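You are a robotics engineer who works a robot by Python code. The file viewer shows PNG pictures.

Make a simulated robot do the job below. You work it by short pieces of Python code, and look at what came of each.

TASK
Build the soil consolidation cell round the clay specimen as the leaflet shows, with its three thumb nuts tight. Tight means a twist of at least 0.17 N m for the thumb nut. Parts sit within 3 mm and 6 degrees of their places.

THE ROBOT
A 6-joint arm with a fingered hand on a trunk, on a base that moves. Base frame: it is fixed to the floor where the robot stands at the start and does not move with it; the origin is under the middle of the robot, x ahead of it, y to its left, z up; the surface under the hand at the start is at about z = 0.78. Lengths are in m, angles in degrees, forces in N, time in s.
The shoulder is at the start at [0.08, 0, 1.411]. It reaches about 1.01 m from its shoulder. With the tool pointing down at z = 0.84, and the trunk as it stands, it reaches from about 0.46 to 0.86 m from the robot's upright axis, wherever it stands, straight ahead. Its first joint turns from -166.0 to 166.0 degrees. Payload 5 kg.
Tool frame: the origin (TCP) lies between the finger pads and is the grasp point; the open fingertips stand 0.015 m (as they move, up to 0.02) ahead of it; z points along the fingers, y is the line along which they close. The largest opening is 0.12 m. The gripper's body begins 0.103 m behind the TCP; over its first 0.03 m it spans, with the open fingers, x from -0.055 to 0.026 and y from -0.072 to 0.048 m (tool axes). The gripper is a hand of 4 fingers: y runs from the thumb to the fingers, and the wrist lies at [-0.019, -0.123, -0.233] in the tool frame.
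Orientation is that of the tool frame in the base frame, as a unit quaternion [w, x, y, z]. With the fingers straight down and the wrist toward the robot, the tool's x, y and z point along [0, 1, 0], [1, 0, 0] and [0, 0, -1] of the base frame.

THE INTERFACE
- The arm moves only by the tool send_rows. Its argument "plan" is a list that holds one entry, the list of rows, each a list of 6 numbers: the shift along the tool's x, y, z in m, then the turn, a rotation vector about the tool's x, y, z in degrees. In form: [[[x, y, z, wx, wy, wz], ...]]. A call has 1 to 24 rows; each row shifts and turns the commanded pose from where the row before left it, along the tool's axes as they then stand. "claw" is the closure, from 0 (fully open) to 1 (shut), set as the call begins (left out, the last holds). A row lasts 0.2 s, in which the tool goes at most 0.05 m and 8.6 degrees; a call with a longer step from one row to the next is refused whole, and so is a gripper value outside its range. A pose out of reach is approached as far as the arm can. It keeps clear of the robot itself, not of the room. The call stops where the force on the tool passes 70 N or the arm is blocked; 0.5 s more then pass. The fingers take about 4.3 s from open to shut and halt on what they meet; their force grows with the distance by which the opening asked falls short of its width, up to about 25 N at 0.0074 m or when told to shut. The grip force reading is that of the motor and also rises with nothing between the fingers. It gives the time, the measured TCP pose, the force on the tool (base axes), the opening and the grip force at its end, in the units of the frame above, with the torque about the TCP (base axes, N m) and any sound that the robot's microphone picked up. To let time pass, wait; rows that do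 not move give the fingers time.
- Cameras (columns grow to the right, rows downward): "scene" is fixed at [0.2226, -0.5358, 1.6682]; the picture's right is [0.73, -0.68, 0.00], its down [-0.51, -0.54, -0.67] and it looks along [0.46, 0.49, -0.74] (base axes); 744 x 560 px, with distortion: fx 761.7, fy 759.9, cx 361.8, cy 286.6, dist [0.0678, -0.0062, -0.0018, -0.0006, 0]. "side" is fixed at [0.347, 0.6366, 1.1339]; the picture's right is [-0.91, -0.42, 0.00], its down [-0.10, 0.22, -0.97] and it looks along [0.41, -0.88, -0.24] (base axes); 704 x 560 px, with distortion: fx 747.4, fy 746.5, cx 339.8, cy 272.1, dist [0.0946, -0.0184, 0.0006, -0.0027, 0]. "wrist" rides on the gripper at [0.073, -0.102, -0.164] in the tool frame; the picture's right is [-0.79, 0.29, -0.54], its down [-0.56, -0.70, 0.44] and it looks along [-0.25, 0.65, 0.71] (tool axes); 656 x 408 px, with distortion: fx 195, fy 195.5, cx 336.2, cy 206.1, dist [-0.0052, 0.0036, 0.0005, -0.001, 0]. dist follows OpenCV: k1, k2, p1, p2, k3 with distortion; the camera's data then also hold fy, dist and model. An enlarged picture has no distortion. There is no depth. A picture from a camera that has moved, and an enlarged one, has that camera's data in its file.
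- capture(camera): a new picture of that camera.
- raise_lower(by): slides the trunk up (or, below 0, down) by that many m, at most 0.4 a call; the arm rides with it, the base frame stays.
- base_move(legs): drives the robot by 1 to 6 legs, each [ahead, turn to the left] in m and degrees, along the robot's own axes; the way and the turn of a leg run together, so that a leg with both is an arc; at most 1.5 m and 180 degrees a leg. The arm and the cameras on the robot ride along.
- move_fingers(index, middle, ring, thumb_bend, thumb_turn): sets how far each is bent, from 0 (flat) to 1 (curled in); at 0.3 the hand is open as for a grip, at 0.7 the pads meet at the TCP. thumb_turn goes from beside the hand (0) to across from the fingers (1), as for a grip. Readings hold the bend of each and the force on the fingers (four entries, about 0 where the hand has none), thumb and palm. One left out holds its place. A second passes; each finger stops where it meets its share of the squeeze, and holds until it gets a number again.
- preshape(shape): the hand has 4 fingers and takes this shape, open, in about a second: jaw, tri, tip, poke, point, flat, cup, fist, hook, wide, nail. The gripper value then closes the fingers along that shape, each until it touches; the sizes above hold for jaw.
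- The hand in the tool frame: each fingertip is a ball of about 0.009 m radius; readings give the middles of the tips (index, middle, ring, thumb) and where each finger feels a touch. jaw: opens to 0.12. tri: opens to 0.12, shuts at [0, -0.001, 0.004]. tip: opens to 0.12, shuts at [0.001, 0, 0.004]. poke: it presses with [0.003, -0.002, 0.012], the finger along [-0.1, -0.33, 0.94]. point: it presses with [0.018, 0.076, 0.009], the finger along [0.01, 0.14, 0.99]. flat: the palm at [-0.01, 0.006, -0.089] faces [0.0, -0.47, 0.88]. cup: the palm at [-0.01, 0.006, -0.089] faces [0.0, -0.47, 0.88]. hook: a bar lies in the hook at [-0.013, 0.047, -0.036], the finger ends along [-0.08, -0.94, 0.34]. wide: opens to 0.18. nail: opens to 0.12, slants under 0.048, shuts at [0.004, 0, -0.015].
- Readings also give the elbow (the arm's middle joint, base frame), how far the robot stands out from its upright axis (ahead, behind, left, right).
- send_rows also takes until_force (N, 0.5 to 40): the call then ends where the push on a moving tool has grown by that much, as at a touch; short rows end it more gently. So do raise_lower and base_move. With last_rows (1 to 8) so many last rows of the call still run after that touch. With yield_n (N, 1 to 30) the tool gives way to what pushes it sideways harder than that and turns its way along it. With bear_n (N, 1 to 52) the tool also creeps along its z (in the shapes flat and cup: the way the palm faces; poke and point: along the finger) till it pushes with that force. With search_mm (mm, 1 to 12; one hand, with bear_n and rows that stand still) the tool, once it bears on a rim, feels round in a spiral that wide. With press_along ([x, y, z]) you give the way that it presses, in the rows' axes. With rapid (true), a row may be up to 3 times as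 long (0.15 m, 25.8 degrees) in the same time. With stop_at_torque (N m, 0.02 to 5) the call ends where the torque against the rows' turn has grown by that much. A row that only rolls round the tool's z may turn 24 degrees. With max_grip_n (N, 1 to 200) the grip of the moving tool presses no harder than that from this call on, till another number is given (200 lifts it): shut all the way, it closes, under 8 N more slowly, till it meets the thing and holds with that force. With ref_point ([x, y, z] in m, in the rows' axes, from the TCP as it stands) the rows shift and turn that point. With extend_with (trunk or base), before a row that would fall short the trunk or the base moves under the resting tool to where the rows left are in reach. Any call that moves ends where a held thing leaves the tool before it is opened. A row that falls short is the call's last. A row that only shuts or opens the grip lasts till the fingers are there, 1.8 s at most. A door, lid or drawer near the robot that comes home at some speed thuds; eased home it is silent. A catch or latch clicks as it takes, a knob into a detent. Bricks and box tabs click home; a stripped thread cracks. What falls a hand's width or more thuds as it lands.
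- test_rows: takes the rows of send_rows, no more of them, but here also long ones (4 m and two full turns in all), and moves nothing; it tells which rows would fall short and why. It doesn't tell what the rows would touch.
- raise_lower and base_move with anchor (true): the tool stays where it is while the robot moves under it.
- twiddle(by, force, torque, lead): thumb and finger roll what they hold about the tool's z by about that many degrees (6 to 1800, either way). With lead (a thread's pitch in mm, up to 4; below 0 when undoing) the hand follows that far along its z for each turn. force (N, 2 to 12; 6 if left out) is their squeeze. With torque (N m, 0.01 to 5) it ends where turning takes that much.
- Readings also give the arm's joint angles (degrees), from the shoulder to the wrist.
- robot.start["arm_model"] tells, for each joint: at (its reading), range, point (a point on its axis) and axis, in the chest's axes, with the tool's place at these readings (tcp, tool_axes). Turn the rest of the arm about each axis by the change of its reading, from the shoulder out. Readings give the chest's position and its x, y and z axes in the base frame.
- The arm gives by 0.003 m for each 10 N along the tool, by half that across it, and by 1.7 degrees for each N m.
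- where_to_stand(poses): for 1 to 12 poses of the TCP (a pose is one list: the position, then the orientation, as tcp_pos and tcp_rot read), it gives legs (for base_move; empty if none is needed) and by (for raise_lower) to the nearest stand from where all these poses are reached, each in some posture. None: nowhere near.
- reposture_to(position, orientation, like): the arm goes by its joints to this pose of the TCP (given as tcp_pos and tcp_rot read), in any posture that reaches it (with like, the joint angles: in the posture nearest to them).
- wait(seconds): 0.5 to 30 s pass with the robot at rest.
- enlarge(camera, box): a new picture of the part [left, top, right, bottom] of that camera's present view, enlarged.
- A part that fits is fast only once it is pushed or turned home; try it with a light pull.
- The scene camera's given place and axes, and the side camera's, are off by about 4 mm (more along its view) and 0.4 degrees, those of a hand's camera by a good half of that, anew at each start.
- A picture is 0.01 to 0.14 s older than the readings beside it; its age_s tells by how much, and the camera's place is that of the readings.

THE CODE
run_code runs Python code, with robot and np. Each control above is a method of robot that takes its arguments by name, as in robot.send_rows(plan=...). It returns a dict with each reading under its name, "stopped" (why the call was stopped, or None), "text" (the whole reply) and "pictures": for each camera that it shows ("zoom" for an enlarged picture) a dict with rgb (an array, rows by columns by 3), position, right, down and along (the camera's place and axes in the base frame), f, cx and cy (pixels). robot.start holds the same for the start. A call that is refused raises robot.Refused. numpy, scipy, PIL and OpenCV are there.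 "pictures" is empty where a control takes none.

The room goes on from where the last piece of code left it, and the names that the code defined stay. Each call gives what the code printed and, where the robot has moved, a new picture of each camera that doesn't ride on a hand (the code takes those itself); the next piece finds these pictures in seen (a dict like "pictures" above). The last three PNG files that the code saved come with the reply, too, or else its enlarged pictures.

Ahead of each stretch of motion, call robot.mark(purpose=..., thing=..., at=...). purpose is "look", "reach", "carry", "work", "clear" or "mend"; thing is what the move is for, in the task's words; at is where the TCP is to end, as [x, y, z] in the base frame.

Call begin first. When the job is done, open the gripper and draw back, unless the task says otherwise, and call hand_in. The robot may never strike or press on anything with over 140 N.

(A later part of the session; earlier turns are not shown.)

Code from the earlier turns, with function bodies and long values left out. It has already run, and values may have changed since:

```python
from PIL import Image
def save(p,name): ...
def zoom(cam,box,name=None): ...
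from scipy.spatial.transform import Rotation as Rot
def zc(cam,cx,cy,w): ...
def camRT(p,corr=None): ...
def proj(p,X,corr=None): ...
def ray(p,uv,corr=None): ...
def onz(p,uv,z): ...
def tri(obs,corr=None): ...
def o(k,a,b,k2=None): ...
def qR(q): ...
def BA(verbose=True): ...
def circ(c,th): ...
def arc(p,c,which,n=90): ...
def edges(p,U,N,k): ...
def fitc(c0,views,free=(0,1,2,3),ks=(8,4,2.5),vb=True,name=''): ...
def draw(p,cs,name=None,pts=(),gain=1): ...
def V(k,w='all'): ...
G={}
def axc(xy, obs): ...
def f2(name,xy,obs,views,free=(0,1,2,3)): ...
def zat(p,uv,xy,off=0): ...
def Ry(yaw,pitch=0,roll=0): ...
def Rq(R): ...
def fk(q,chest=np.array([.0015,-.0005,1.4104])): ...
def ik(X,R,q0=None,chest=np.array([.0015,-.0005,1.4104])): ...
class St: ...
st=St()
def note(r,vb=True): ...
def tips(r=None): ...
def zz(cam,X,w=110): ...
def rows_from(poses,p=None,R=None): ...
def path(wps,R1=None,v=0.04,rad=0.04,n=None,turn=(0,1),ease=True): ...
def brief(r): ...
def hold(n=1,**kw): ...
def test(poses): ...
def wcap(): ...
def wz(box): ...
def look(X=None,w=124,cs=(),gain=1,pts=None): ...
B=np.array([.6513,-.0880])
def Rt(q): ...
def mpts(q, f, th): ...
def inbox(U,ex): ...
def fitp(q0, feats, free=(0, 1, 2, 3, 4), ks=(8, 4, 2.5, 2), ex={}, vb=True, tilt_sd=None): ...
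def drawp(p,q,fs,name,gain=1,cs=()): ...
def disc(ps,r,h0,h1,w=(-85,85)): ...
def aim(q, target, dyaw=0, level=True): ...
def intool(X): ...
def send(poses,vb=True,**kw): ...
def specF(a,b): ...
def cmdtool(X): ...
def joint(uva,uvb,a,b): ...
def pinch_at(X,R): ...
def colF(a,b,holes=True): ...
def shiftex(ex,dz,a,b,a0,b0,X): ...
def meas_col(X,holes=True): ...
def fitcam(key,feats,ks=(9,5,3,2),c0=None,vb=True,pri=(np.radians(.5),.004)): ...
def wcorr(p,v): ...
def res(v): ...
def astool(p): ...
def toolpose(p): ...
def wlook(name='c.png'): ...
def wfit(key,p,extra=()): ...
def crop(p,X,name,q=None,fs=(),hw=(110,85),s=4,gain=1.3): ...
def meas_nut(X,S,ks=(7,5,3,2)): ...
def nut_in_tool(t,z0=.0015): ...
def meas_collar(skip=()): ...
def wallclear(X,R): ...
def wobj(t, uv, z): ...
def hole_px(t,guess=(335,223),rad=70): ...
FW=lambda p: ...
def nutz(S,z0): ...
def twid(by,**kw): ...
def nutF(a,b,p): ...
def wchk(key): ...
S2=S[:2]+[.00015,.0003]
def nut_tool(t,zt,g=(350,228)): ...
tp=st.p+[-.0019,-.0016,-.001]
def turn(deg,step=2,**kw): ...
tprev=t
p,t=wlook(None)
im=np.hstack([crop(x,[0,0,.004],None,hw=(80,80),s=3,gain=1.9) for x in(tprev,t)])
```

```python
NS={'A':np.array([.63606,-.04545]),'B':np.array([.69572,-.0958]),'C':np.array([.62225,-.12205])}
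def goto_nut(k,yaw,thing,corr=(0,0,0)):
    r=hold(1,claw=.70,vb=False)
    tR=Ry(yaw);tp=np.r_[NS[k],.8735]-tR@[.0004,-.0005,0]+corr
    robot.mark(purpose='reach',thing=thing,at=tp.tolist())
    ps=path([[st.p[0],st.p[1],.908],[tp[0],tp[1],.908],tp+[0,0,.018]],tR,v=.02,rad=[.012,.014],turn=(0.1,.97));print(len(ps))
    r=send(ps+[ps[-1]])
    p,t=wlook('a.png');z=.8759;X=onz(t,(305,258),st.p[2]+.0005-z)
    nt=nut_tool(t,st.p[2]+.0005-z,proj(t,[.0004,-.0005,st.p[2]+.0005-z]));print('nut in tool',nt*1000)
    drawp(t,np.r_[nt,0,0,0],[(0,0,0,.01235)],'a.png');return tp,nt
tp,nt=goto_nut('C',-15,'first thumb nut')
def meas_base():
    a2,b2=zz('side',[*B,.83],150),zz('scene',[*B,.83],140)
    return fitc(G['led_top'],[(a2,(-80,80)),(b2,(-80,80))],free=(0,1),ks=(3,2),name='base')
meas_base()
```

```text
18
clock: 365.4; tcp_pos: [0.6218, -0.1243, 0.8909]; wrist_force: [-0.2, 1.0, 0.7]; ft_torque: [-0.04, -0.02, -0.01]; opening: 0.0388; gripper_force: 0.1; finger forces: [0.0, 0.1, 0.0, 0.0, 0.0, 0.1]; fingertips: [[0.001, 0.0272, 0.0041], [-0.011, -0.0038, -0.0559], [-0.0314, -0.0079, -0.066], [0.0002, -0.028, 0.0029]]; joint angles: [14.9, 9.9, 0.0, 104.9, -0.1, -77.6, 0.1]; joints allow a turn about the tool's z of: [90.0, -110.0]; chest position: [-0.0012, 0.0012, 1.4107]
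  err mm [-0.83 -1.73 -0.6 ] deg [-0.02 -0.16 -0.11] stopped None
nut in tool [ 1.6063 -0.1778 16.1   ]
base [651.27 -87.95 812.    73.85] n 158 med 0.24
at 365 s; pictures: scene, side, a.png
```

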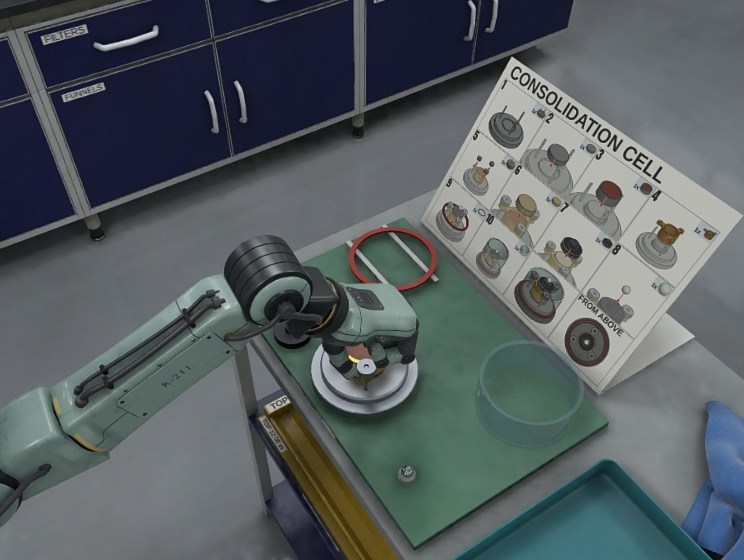

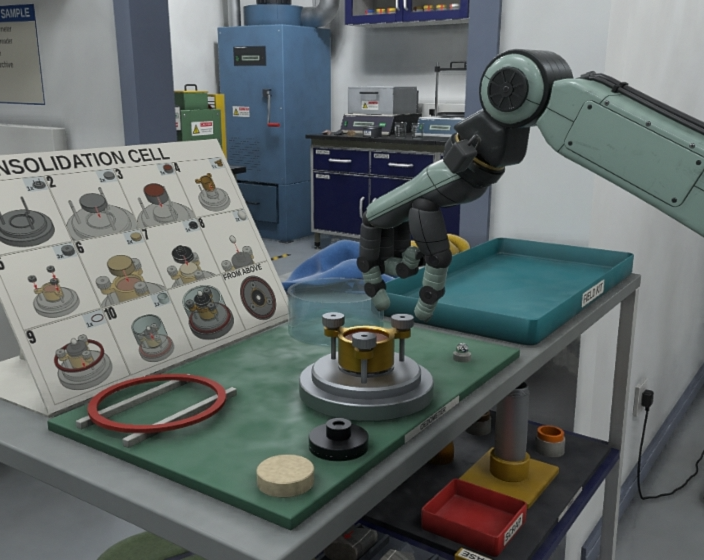

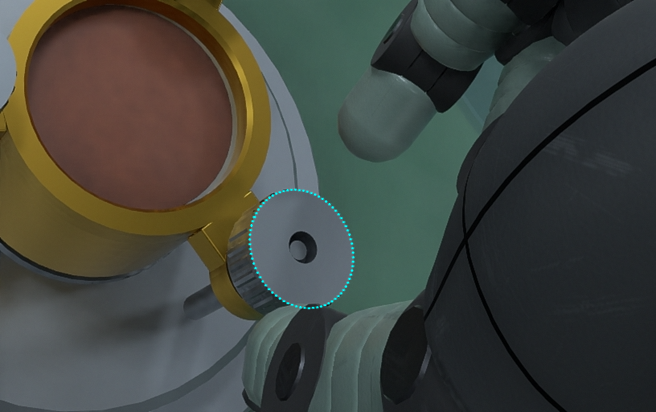

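```python
def grip_nut(tp,nt):
    tp=tp+st.R@np.r_[(nt[:2]-[.0004,-.0003])*.7,0]
    r=send(path([tp+[0,0,.010],tp],v=.006,rad=.004)+[(tp,st.R)],until_force=4)
    if r['stopped']: return False
    p,t=wlook(None);n=nut_tool(t,-.0012);print(n*1000)
    if abs(n[0]-.0004)>.0014: return False
    r=hold(2,claw=1,max_grip_n=200);return True
if grip_nut(tp+[0,0,.0005],nt):
    r=turn(24,step=3,stop_at_torque=max(.08,.24-max(0,st.r['ft_torque'][2])))
p,t=wlook()
```

```text
clock: 366.9; tcp_pos: [0.6246, -0.1235, 0.8738]; wrist_force: [0.1, 0.0, -0.1]; ft_torque: [0.01, 0.0, 0.02]; opening: 0.0388; gripper_force: 0.0; finger forces: [0.0, 0.0, 0.0, 0.1, 0.0, 0.0]; fingertips: [[0.001, 0.0272, 0.0041], [-0.011, -0.0038, -0.0559], [-0.0314, -0.0079, -0.066], [0.0002, -0.028, 0.0029]]; joint angles: [14.6, 9.3, 0.0, 102.7, -0.3, -74.9, 0.4]; joints allow a turn about the tool's z of: [100.0, -170.0]; chest position: [-0.0012, 0.0012, 1.4107]
  err mm [ 1.67 -1.73 -0.2 ] deg [-0.02 -0.16 -0.11] stopped None
[-0.5041 -0.3088 -1.2   ]
clock: 369.2; tcp_pos: [0.6258, -0.1227, 0.8731]; wrist_force: [2.9, 0.5, -0.4]; mean force: [0.65, -0.28, 0.22]; ft_torque: [0.03, 0.0, 0.06]; opening: 0.0164; gripper_force: 24.9; finger forces: [25.4, 0.0, 0.0, 0.1, 23.5, 0.0]; fingertips: [[0.0019, 0.0155, 0.0049], [-0.011, -0.0039, -0.0649], [-0.0335, -0.0081, -0.0731], [-0.0021, -0.021, 0.0026]]; touch: [[0.0008, 0.0083, 0.0051], -, -, [-0.0001, -0.0152, 0.003]]; joint angles: [14.6, 9.3, 0.0, 102.7, -0.3, -74.8, 0.4]; joints allow a turn about the tool's z of: [100.0, -170.0]; chest position: [-0.0008, 0.0014, 1.4107]
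  err mm [ 2.87 -0.93 -0.9 ] deg [-0.02 -0.16 -0.11] stopped None
clock: 371.6; tcp_pos: [0.6241, -0.1235, 0.8744]; wrist_force: [-3.0, -2.5, -1.0]; ft_torque: [-0.04, 0.0, -0.05]; opening: 0.0154; gripper_force: 23.9; finger forces: [19.6, 0.0, 0.0, 0.1, 21.1, 0.0]; fingertips: [[0.0024, 0.0158, 0.0046], [-0.0111, -0.0031, -0.0693], [-0.0329, -0.0049, -0.0781], [-0.0001, -0.0211, 0.0027]]; touch: [[0.0019, 0.0092, 0.0051], -, -, [0.0006, -0.0138, 0.0023]]; joint angles: [8.0, 10.2, 0.0, 101.6, -18.4, -79.4, 29.0]; joints allow a turn about the tool's z of: [80.0, -160.0]; chest position: [-0.0012, 0.0011, 1.4107]
  err mm [ 1.17 -1.73  0.4 ] deg [-0.05 -0.15  0.18] stopped None
  yaw -38.99999999999999
at 372 s; pictures: scene, side, c.png
```

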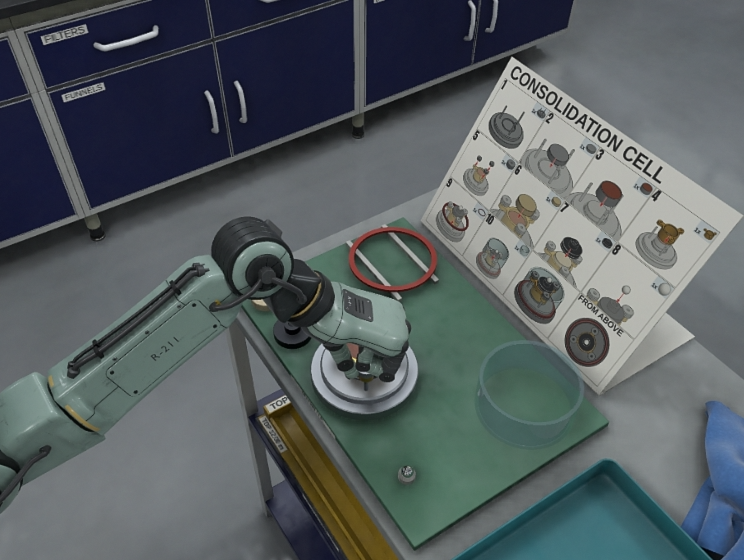

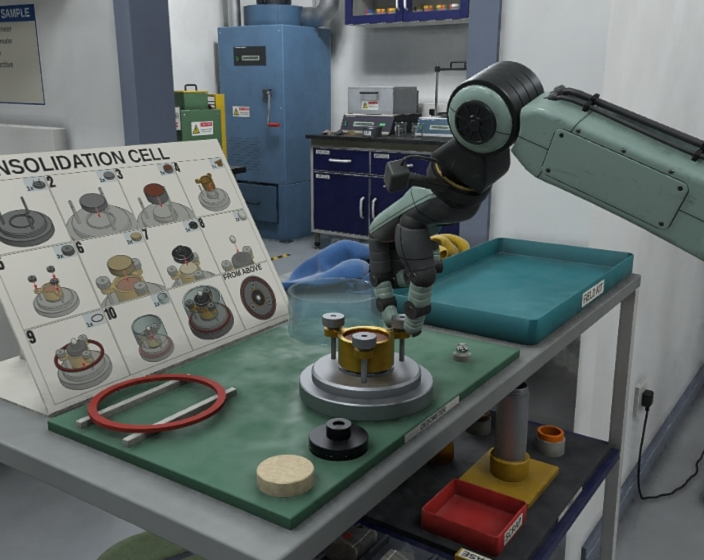

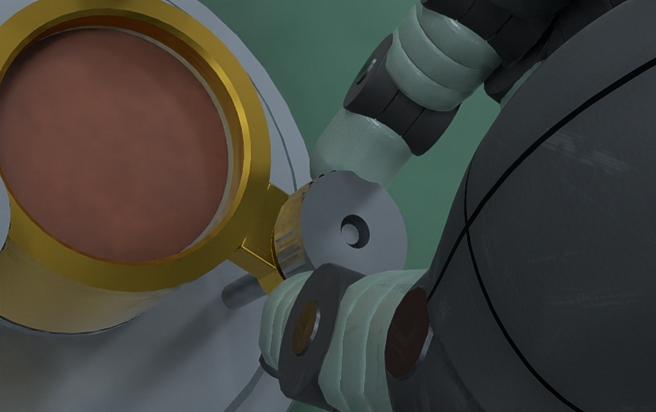

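```python
r=turn(33,step=3,stop_at_torque=.26)
p,t=wlook();nutz([*NS['C']],.8619);qq,a2,b2=meas_collar((0,1,2))
```

```text
clock: 378.6; tcp_pos: [0.6227, -0.1245, 0.8734]; wrist_force: [-3.0, -1.4, -2.0]; ft_torque: [-0.05, -0.02, 0.04]; opening: 0.0152; gripper_force: 24.9; finger forces: [24.5, 0.0, 0.0, 0.0, 23.6, 0.1]; fingertips: [[0.0016, 0.016, 0.0048], [-0.0111, -0.0031, -0.0693], [-0.0329, -0.0049, -0.0781], [0.0, -0.0203, 0.0026]]; touch: [[0.0016, 0.0101, 0.0043], -, -, [0.0004, -0.0139, 0.0029]]; joint angles: [1.4, 16.5, 0.0, 92.8, -34.9, -94.3, 63.3]; joints allow a turn about the tool's z of: [40.0, -190.0]; chest position: [0.0005, -0.001, 1.4102]
  err mm [-0.23 -2.73 -0.6 ] deg [-0.23 -0.04 -0.05] stopped None
  yaw -72.0
pos [ 622.18 -122.05  862.38] rot [0. 0. 0.] n 100 inl 55 med 0.76 sd [0.09 0.06]
pos [651.44 -87.55 829.56] rot [ 0.14  0.56 -0.31] n 376 inl 324 med 0.26 sd [0.05 0.1  0.04 0.05 0.05 0.09]
at 379 s; pictures: scene, side, c.png, b.png, a.png
```

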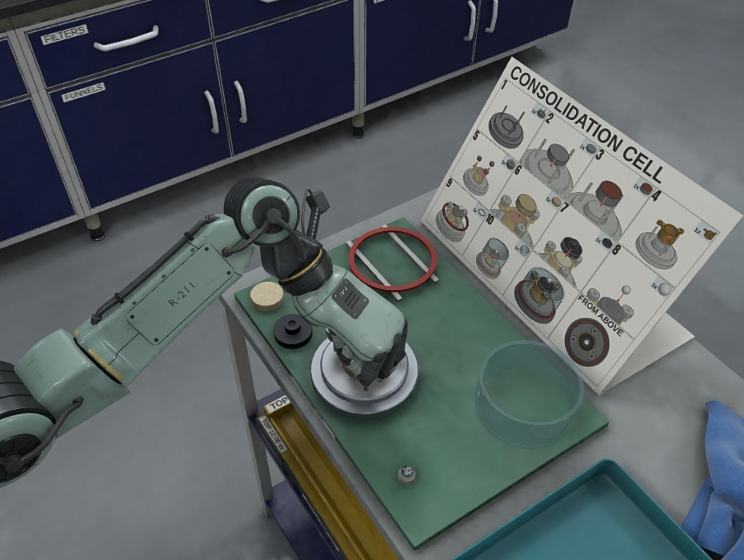

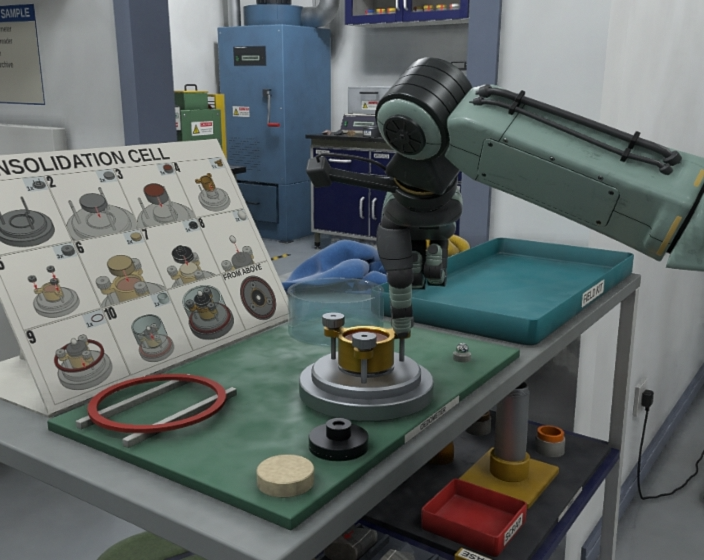

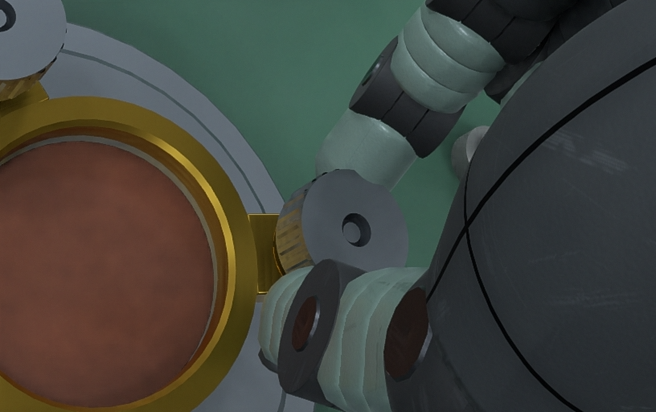

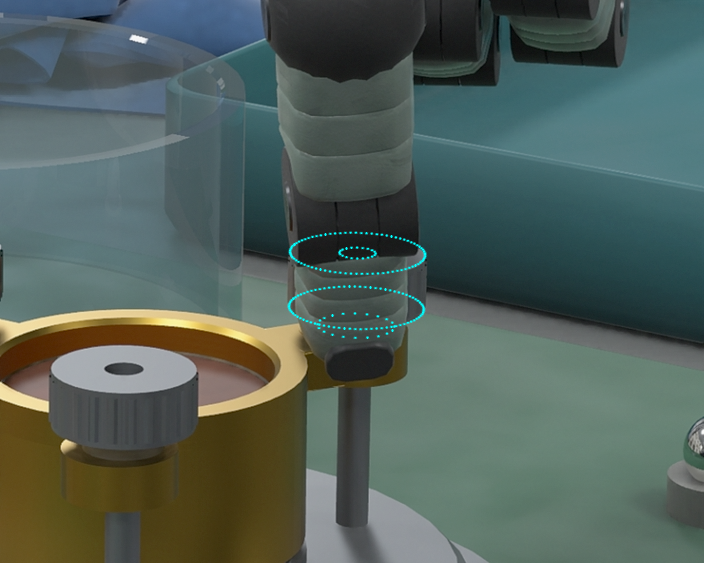

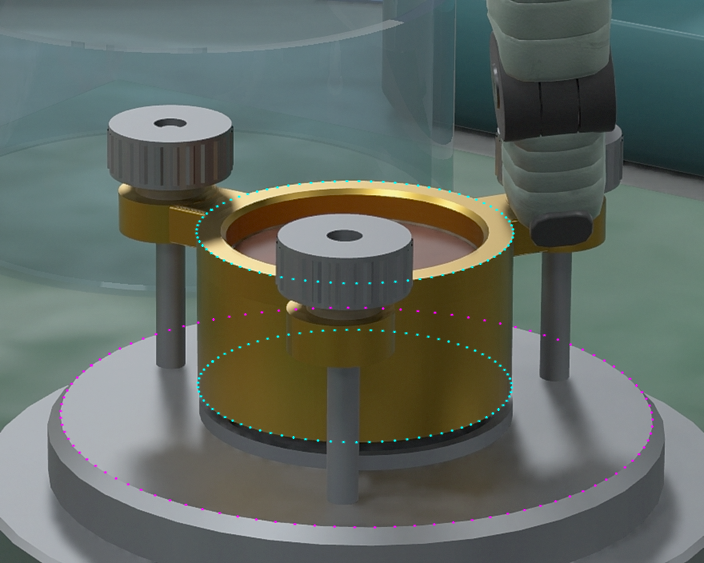

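```python
def yaw(): return np.degrees(np.arctan2(st.R[1,1],st.R[0,1]))
def short(r): print('  t',r['clock'],'F',r['wrist_force'],'T',r['ft_torque'],'fing',r['finger forces'],'z',r['tcp_pos'][2],'yaw',round(yaw(),1),r['stopped'],r.get('sound',''),[l for l in r['text'].split('\n') if 'sound' in l or 'heard' in l])
def regrip(y0,d=(0,0,0)):
    hold(1,claw=.75,vb=False)
    tR=Ry(y0);tp=st.p+d;r=send(path([tp+[0,0,1e-6]],tR)+[(tp,tR)],vb=False)
    p,t=wlook(None);n=nut_tool(t,-.0015);print('nut',n*1000)
    if abs(n[0]-.0004)>.0013 or abs(n[1])>.002:
        tp=st.p+st.R@np.r_[(n[:2]-[.0004,-.0003])*.7,0];send([(tp,tR)]*2,vb=False)
    r=hold(2,claw=1,max_grip_n=200,vb=False);short(r)
def stroke(total,goal=.24,part=22):
    done=0
    while done<total-1:
        t0=st.r['ft_torque'][2]
        if done and t0>=goal: return True
        deg=min(part,total-done);n=max(2,int(round(deg/3.7)))
        ps=[(st.p.copy(),st.R@Rot.from_euler('z',deg*(i+1)/n,degrees=True).as_matrix()) for i in range(n)]
        r=note(robot.send_rows(plan=[rows_from(ps)],stop_at_torque=max(.1,.32-t0)),False)
        if r['stopped']:
            a=Rot.from_matrix(st.R.T@qR(r['tcp_rot'])).as_rotvec()[2];st.R=st.R@Rot.from_rotvec([0,0,a]).as_matrix();short(r);return True
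        st.R=ps[-1][1];done+=deg;short(r)
        if np.linalg.norm(r['wrist_force'])>9 or min(r['finger forces'][0],r['finger forces'][4])<10: return True
    return st.r['ft_torque'][2]>=goal
regrip(-8,(-.0005,-.0003,0));print(stroke(66))
p,t=wlook()
```

```text
nut [ 1.8776 -1.2842 -1.5   ]
  t 385.7 F [0.3, 0.0, -0.5] T [0.0, -0.02, 0.05] fing [23.3, 0.0, 0.1, 0.1, 23.6, 0.0] z 0.8748 yaw -8.0 None  []
  t 387.4 F [-2.3, -2.9, -0.6] T [0.0, 0.01, 0.08] fing [22.7, 0.0, 0.0, 0.1, 23.6, 0.0] z 0.876 yaw -30.0 None  []
  t 389.0 F [-2.1, -4.0, 0.6] T [-0.05, 0.02, 0.05] fing [23.8, 0.1, 0.0, 0.0, 23.3, 0.0] z 0.8749 yaw -52.0 None  []
  t 390.6 F [-3.8, -0.2, 0.6] T [0.05, 0.0, 0.06] fing [24.0, 0.1, 0.1, 0.0, 25.0, 0.1] z 0.8741 yaw -74.0 None  []
False
at 391 s; pictures: scene, side, c.png
```

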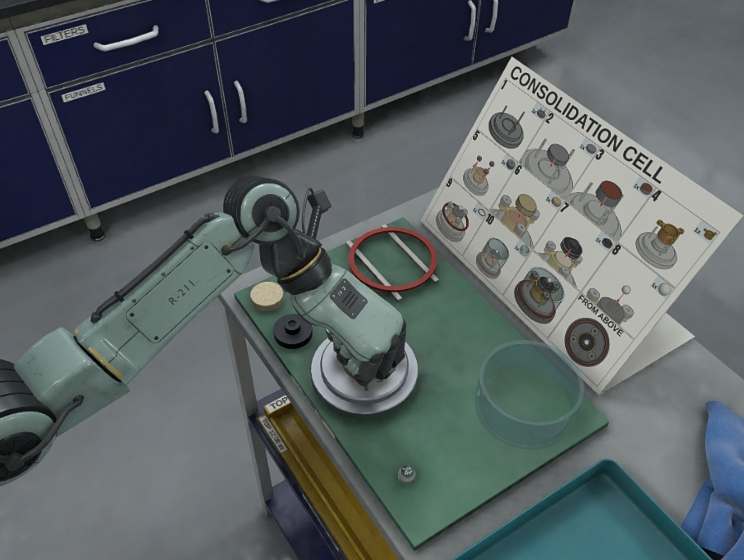

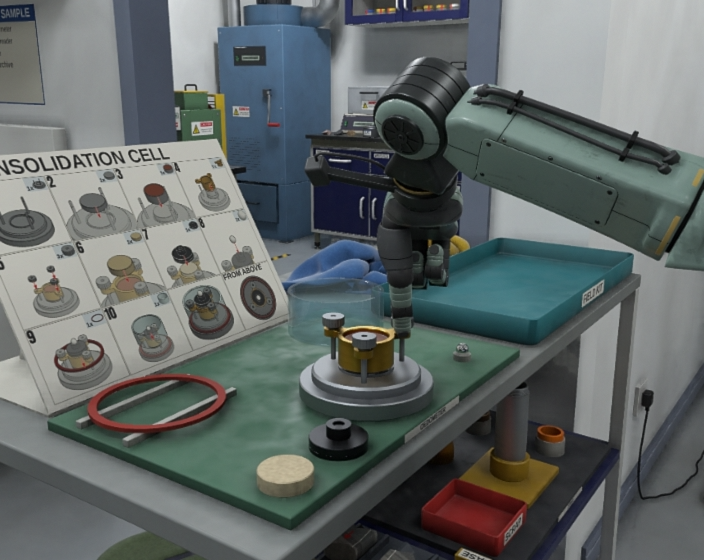

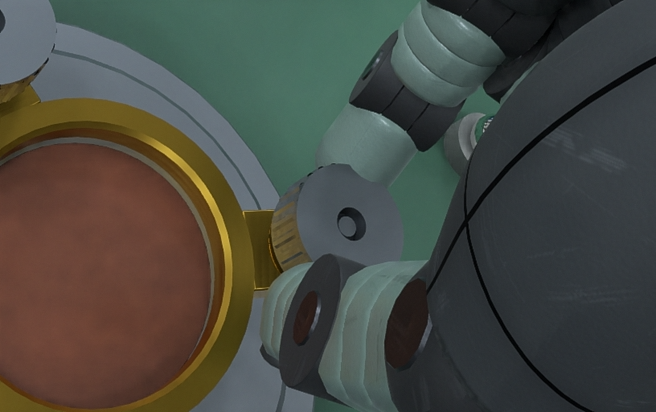

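```python
regrip(-8,(-.0004,-.0004,0))
nutz([*NS['C']],.8617);nutz([*NS['B']],.8615);nutz([*NS['A']],.8618)
print(stroke(66,part=33))
qq,a2,b2=meas_collar((0,1,2))
```

```text
nut [ 0.5699  1.4554 -1.5   ]
  t 396.3 F [1.8, -0.7, -1.1] T [-0.06, -0.01, -0.06] fing [22.3, 0.0, 0.0, 0.0, 21.4, 0.1] z 0.8732 yaw -8.0 None  []
pos [ 622.16 -122.05  861.83] rot [0. 0. 0.] n 124 inl 105 med 0.14 sd [0.05 0.03]
pos [695.67 -95.8  861.28] rot [0. 0. 0.] n 130 inl 109 med 0.16 sd [0.05 0.03]
pos [636.11 -45.45 862.09] rot [0. 0. 0.] n 143 inl 119 med 0.15 sd [0.04 0.02]
  t 398.6 F [-1.9, -1.1, -0.2] T [-0.03, -0.03, 0.15] fing [24.3, 0.0, 0.0, 0.0, 24.9, 0.1] z 0.8749 yaw -41.0 None  []
  t 400.8 F [11.9, 7.3, -0.3] T [-0.02, -0.04, 0.07] fing [27.2, 0.0, 0.0, 0.0, 20.7, 0.0] z 0.8747 yaw -74.0 None  []
True
pos [651.42 -87.39 829.59] rot [ 0.34  0.35 -0.34] n 378 inl 320 med 0.25 sd [0.05 0.09 0.04 0.04 0.05 0.08]
at 401 s; pictures: scene, side, b.png, a.png
```

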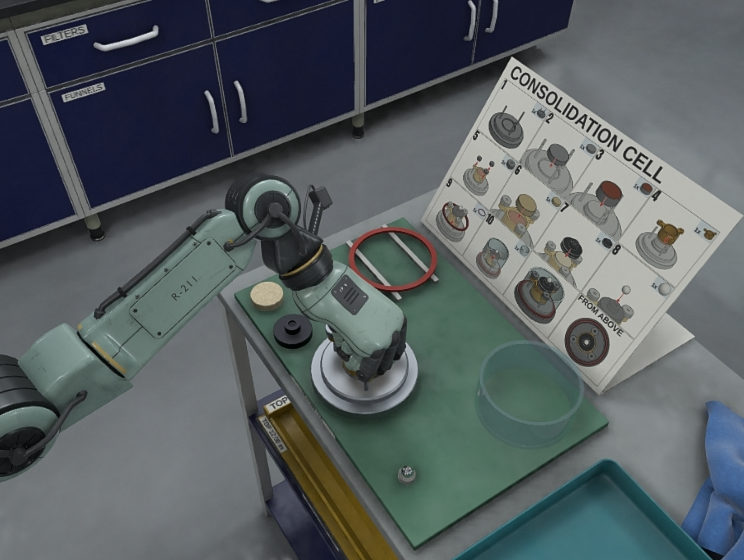

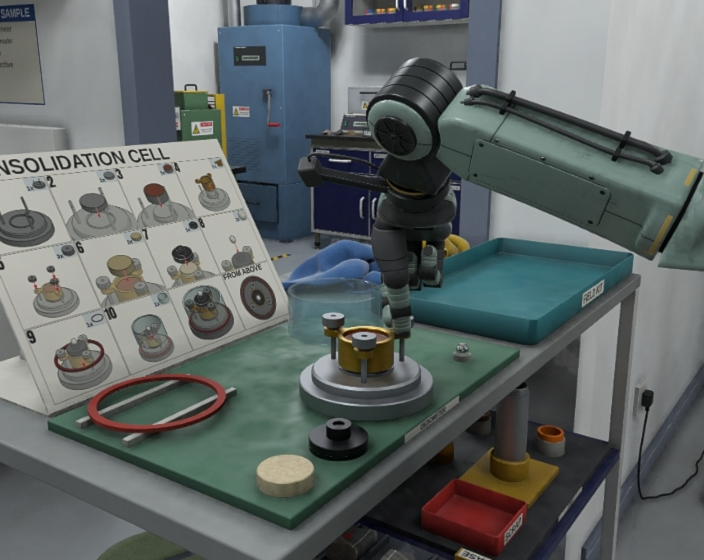

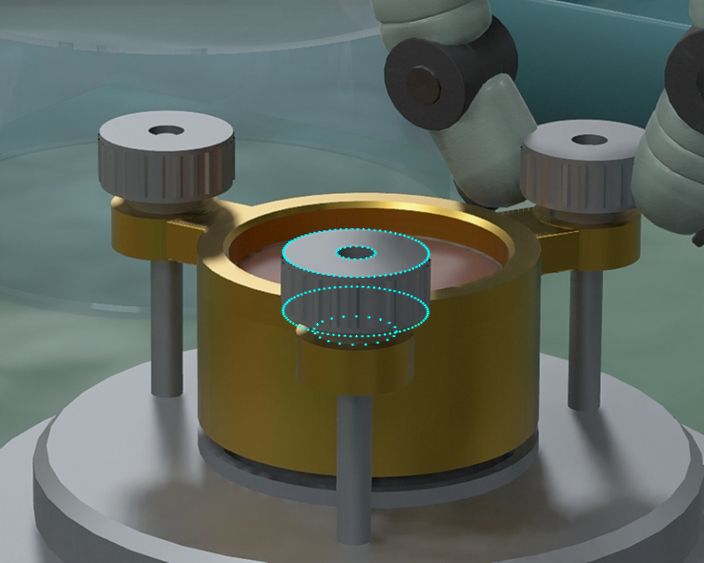

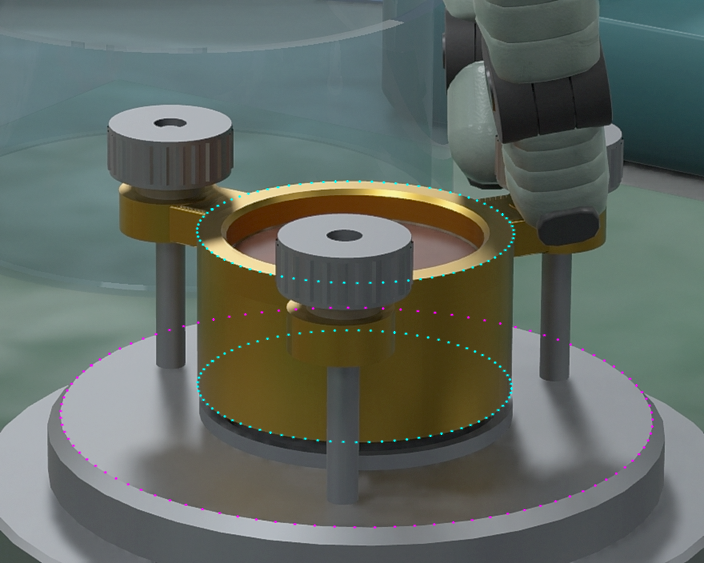

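```python
print(st.r['text'])
p,t=wlook('a.png')
robot.mark(purpose='mend',thing='first thumb nut',at=st.p.tolist())
r=hold(1,claw=.70)
p,t=wlook();meas_base()
```

```text
clock: 400.8
tcp_pos: [0.6267, -0.119, 0.8747]
tcp_rot: [0.001, 0.99, 0.14, 0.004]
wrist_force: [11.9, 7.3, -0.3]
ft_torque: [-0.02, -0.04, 0.07]
opening: 0.0148
gripper_force: 25.0
shape: tip
bend: [0.69, 1.0, 1.0, 0.63, 1.0]
finger forces: [27.2, 0.0, 0.0, 0.0, 20.7, 0.0]
fingertips: [[0.0087, 0.0125, 0.0044], [-0.0113, -0.0036, -0.0698], [-0.032, -0.0051, -0.0782], [-0.0071, -0.0167, 0.0022]]
touch: [[0.005, 0.008, 0.0039], -, -, [-0.0062, -0.0103, 0.0021]]
joint angles: [0.8, 17.1, 0.0, 92.0, -35.3, -95.1, 65.6]
elbow: [0.2348, -0.0029, 1.0311]
joints allow a turn about the tool's z of: [40.0, -180.0]
trunk travel left (down, up): [-0.69, 0.15]
robot x, y, heading: [-0.0016, 0.0025, -0.1]
stands out: [0.681, 0.296, 0.338, 0.338]
chest position: [0.002, 0.001, 1.4101]
chest axes: [[1.0, 0.0, -0.0019], [0.0, 1.0, -0.001], [0.0019, 0.001, 1.0]]
clock: 403.7; tcp_pos: [0.6262, -0.1198, 0.8754]; wrist_force: [-1.3, -0.9, 0.3]; mean force: [2.04, 10.21, 1.38]; ft_torque: [-0.03, 0.0, 0.03]; opening: 0.0369; gripper_force: 0.0; finger forces: [0.0, 0.0, 0.0, 0.1, 0.7, 0.0]; fingertips: [[0.0, 0.0263, 0.0051], [-0.0115, -0.0039, -0.054], [-0.0338, -0.0083, -0.0647], [-0.0018, -0.028, 0.0026]]; touch: [-, -, -, [0.0038, -0.0321, 0.0155]]; joint angles: [0.7, 17.2, 0.0, 91.9, -35.4, -95.2, 65.6]; joints allow a turn about the tool's z of: [40.0, -230.0]; chest position: [0.0001, 0.0005, 1.4112]
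  err mm [4.71 1.55 1.4 ] deg [-0.18 -0.37  0.1 ] stopped None
base [651.05 -88.53 812.    73.85] n 158 med 0.24
at 404 s; pictures: scene, side, a.png, c.png
```

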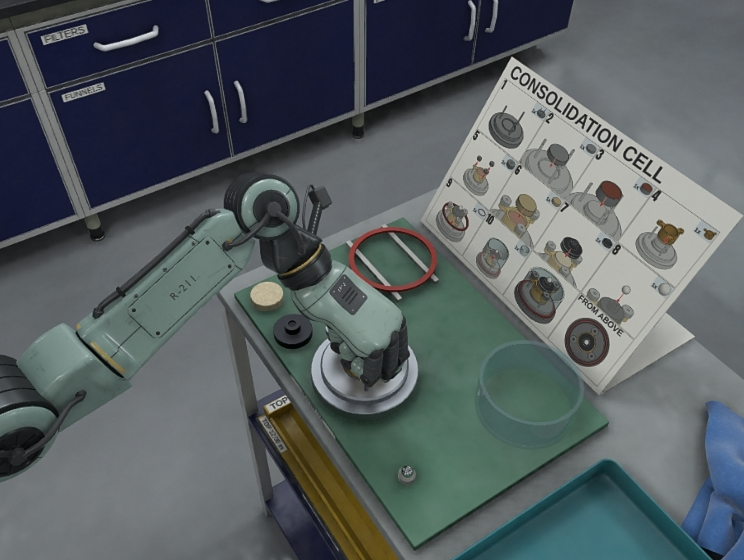

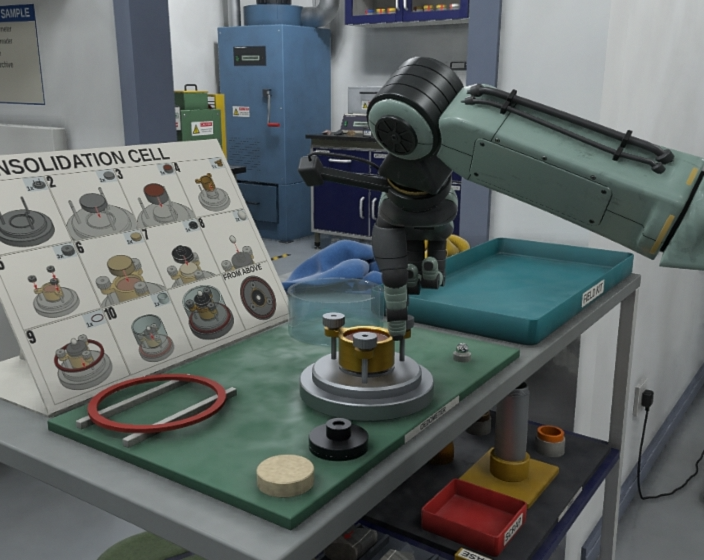

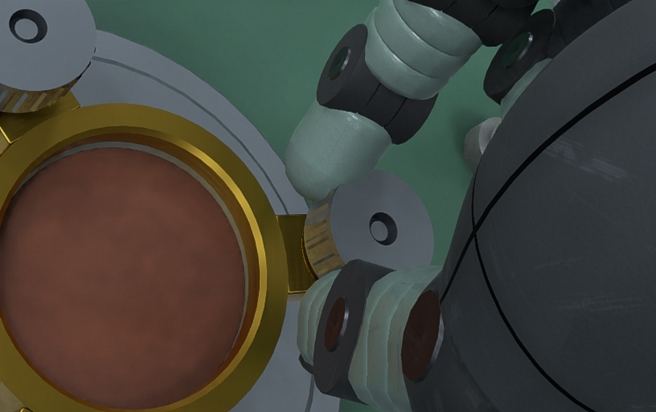

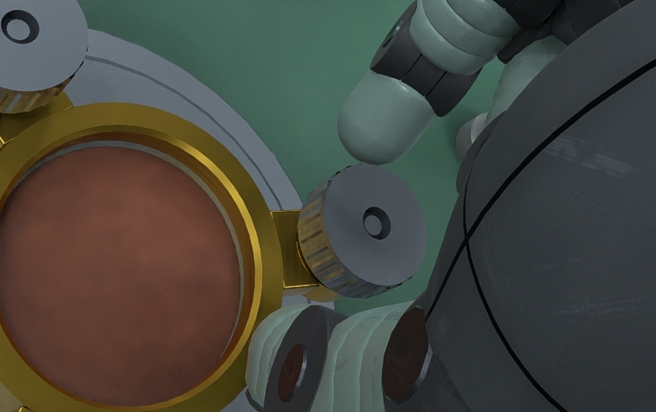

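```python
st.p=np.array(st.r['tcp_pos'])-[.0008,-.0015,.0005]
sh=np.array([-.00025,-.0006])
tR=Ry(-22);tp=np.r_[NS['C']+sh+[0,.0008],.898]
r=send(path([[st.p[0],st.p[1],.885],tp],tR,v=.01,rad=.004,turn=(.1,1)))
r=note(robot.preshape(shape='tri'),False);brief(r)
r=send(path([tp-[0,0,.006]],n=14),claw=.66)
p,t=wlook();a,b=look(w=124,gain=1.3)
```

```text
clock: 406.2; tcp_pos: [0.618, -0.1267, 0.897]; wrist_force: [0.1, -0.6, 0.8]; ft_torque: [0.01, 0.01, -0.01]; opening: 0.0369; gripper_force: 0.0; finger forces: [0.1, 0.1, 0.1, 0.0, 0.0, 0.0]; fingertips: [[0.0, 0.0263, 0.0051], [-0.0115, -0.0039, -0.054], [-0.0338, -0.0083, -0.0647], [0.0005, -0.0285, 0.003]]; joint angles: [13.1, 9.7, 0.0, 106.3, -5.7, -79.4, 8.0]; joints allow a turn about the tool's z of: [80.0, -120.0]; chest position: [0.0004, 0.0002, 1.411]
  err mm [-4.   -4.85 -1.  ] deg [-0.22  0.13 -0.02] stopped None
clock: 407.1; tcp_pos: [0.618, -0.1267, 0.8968]; wrist_force: [-0.4, 0.2, 0.1]; ft_torque: [0.02, 0.01, -0.02]; opening: 0.1105; gripper_force: 0.1; finger forces: [0.0, 0.0, 0.0, 0.0, 0.0, 0.1]; fingertips: [[0.0095, 0.0648, 0.0054], [-0.0106, 0.0646, 0.0048], [-0.0338, -0.0083, -0.0647], [0.0005, -0.069, 0.0018]]; joint angles: [13.1, 9.7, 0.0, 106.3, -5.7, -79.4, 8.1]; chest position: [0.0004, 0.0002, 1.411]
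  err mm [-4.   -4.85 -1.2 ] deg [-0.22  0.13 -0.02] stopped None
clock: 411.8; tcp_pos: [0.6199, -0.1281, 0.8933]; wrist_force: [-0.3, 0.0, -0.2]; ft_torque: [0.01, 0.03, -0.02]; opening: 0.0396; gripper_force: 0.1; finger forces: [0.0, 0.1, 0.1, 0.0, 0.1, 0.1]; fingertips: [[0.0104, 0.0294, 0.0056], [-0.0108, 0.0294, 0.0047], [-0.0331, -0.0083, -0.0651], [0.0007, -0.0302, 0.0042]]; joint angles: [13.2, 9.6, 0.0, 105.7, -5.7, -78.7, 8.1]; joints allow a turn about the tool's z of: [90.0, -120.0]; chest position: [0.0004, 0.0002, 1.411]
  err mm [-2.1  -6.25  1.3 ] deg [-0.22  0.13 -0.02] stopped None
at 412 s; pictures: scene, side, c.png, a.png, b.png
```

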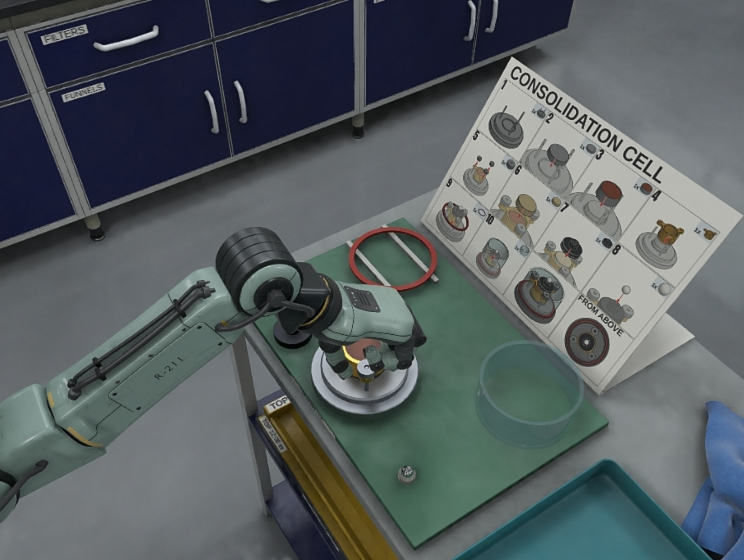

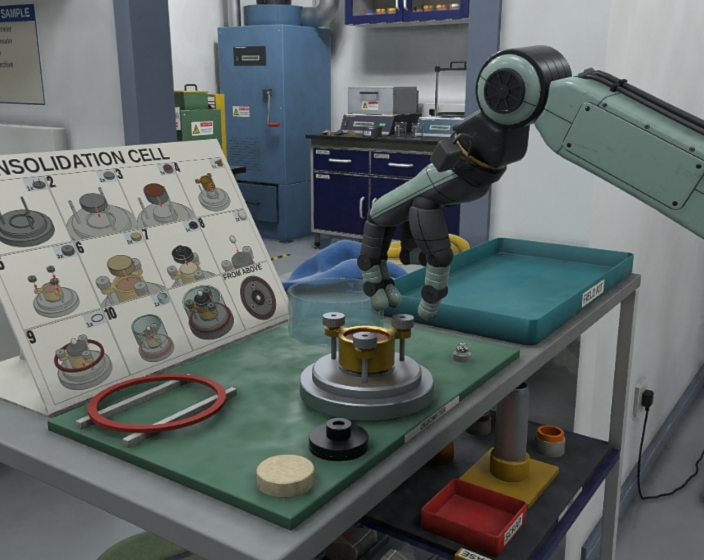

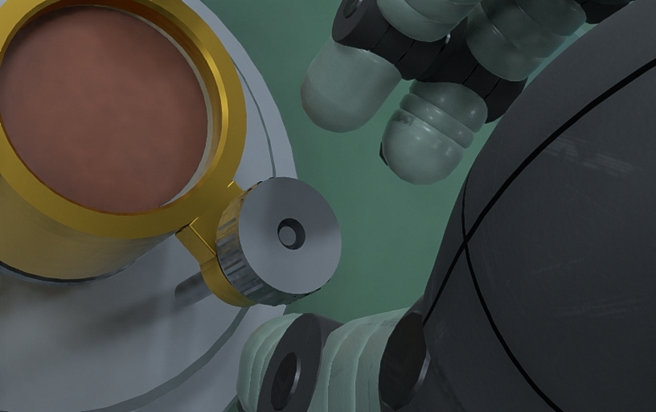

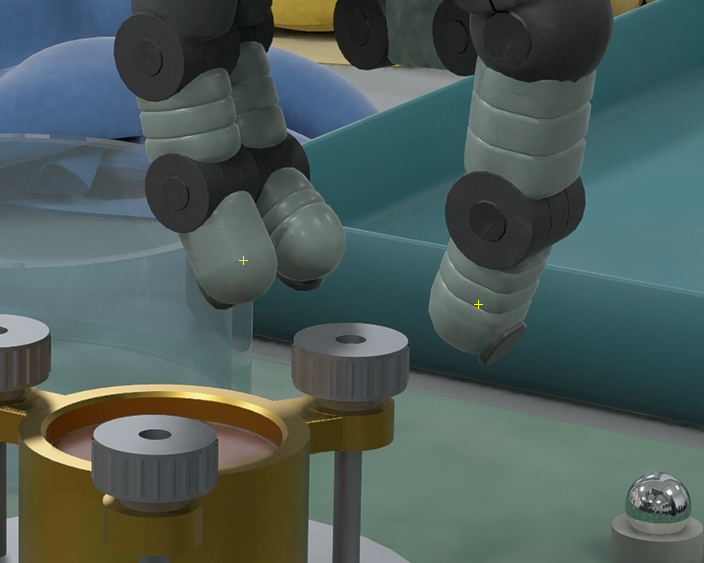

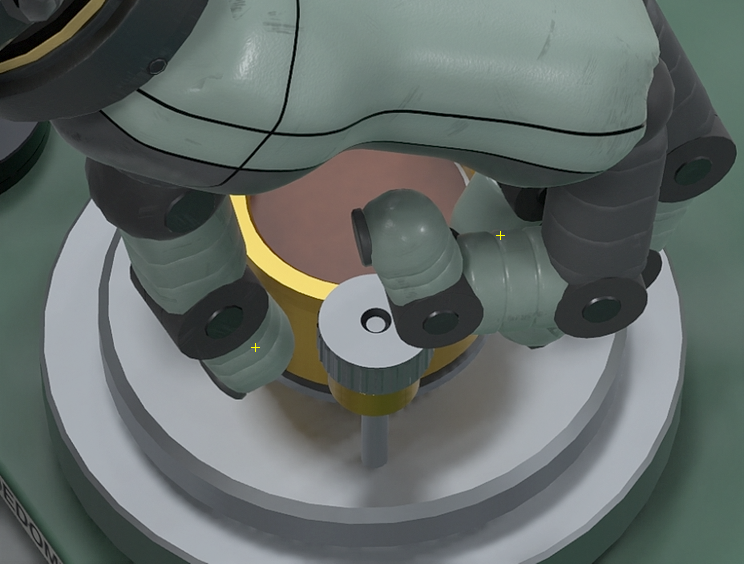

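```python
st.p=st.p+[-.0039,-.00305,-.0002]
def meas_nuts(keys='ABC'):
    for k in keys:
        a,b=zz('side',[*NS[k],.87],115),zz('scene',[*NS[k],.87],105)
        F=[(x,(0,0,.014,r_),(-180,180)) for x in(a,b) for r_ in(.01235,.0033)]
        q=fitp([*NS[k],.8617],F,free=(0,1,2),ks=(9,6,3,2));NS[k]=q[:2].copy()
NS['C']=NS['C']+sh;meas_nuts('C')
zt=.8925-.8757
nt=nut_tool(t,zt,(291,234));print(nt*1000,'by cmd',(np.r_[NS['C'],0]-st.p)@st.R*1000)
PV=np.array([.0003,.0013,0])
tp=st.p+st.R@np.r_[(nt[:2]-PV[:2])*.85,0];tp[2]=.8745
r=send(path([tp+[0,0,.012],tp],v=.005,rad=.004)+[(tp,st.R)],until_force=4)
p,t=wlook();print(nut_tool(t,-.0008)*1000)
```

```text
pos [ 622.03 -123.14  861.63] rot [0. 0. 0.] n 223 inl 192 med 0.28 sd [0.04 0.03 0.03]
[ 4.8364  1.4321 16.8   ] by cmd [  3.106    2.9799 891.8   ]
clock: 413.6; tcp_pos: [0.6206, -0.1235, 0.8754]; wrist_force: [-0.2, 0.2, 0.1]; ft_torque: [-0.02, 0.02, 0.03]; opening: 0.0396; gripper_force: 0.0; finger forces: [0.0, 0.0, 0.0, 0.0, 0.0, 0.0]; fingertips: [[0.0104, 0.0294, 0.0056], [-0.0108, 0.0294, 0.0047], [-0.0331, -0.0083, -0.0651], [0.0007, -0.0302, 0.0042]]; joint angles: [12.6, 8.9, 0.0, 103.4, -6.1, -75.8, 8.9]; joints allow a turn about the tool's z of: [90.0, -130.0]; chest position: [0.0003, 0.0002, 1.411]
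  err mm [ 0.95 -2.13  0.9 ] deg [-0.22  0.13 -0.02] stopped None
[ 0.3874  2.5733 -0.8   ]
at 414 s; pictures: scene, side, c.png
```

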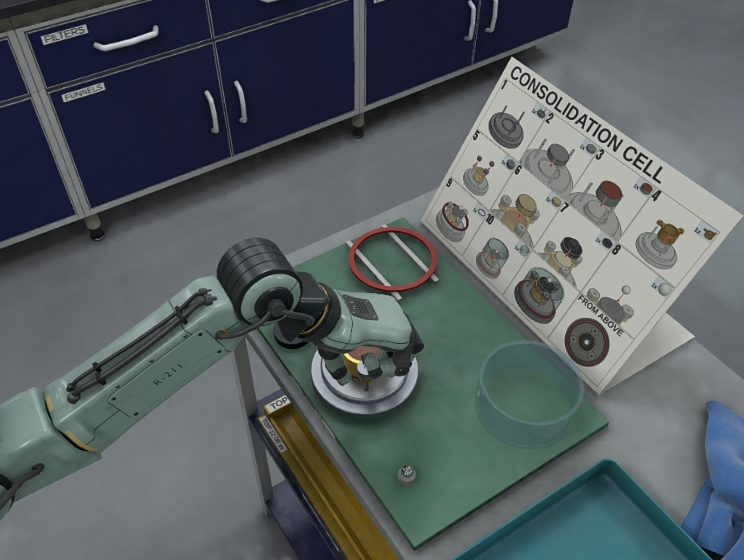

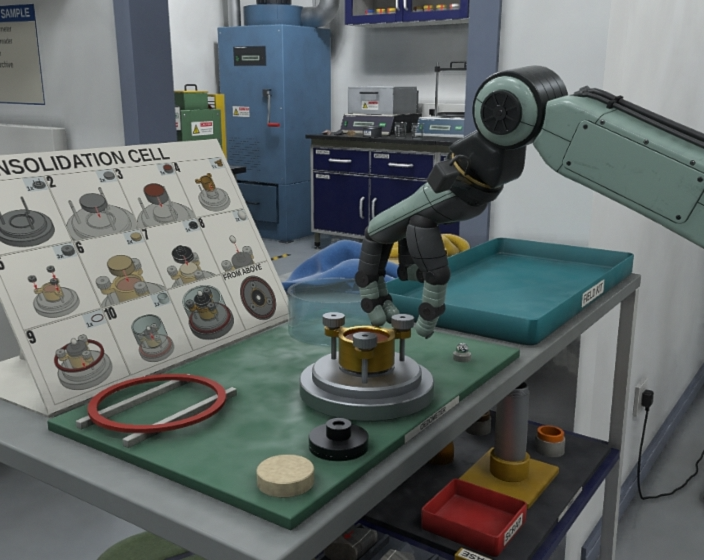

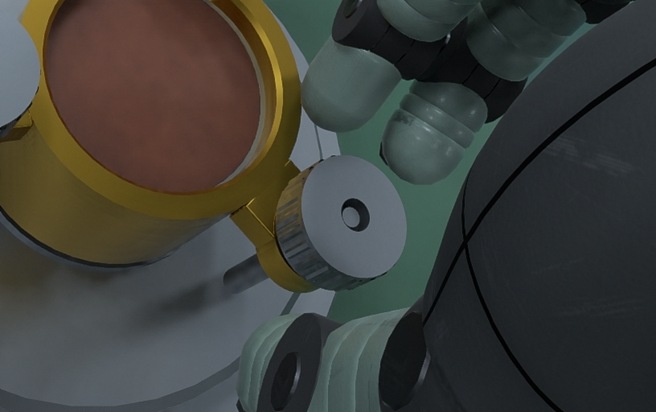

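```python
robot.mark(purpose='work',thing='first thumb nut',at=st.p.tolist())
r=send([(st.p+[0,0,.0005],st.R)]*2,claw=1,max_grip_n=200)
p,t=wlook();nt=nut_tool(t,-.0003,(355,217));print(nt*1000)
```

```text
clock: 415.9; tcp_pos: [0.6186, -0.1257, 0.8747]; wrist_force: [-2.5, -5.2, -1.1]; ft_torque: [0.02, -0.02, 0.0]; opening: 0.0132; gripper_force: 25.2; finger forces: [14.2, 11.5, 0.0, 0.0, 19.9, 0.1]; fingertips: [[0.0119, 0.0177, 0.0051], [-0.0106, 0.0101, 0.0032], [-0.0327, -0.0067, -0.0742], [-0.0022, -0.0165, 0.0031]]; touch: [[0.0102, 0.013, 0.0051], [-0.0068, 0.0063, 0.0039], -, [0.0015, -0.0105, 0.0031]]; joint angles: [12.9, 8.7, 0.0, 103.6, -6.1, -75.8, 8.8]; joints allow a turn about the tool's z of: [90.0, -130.0]; chest position: [0.0004, -0.0009, 1.4112]
  err mm [-1.05 -4.33 -0.3 ] deg [-0.32  0.06 -0.17] stopped None
[ 1.7864  2.377  -0.3   ]
at 416 s; pictures: scene, side, c.png
```

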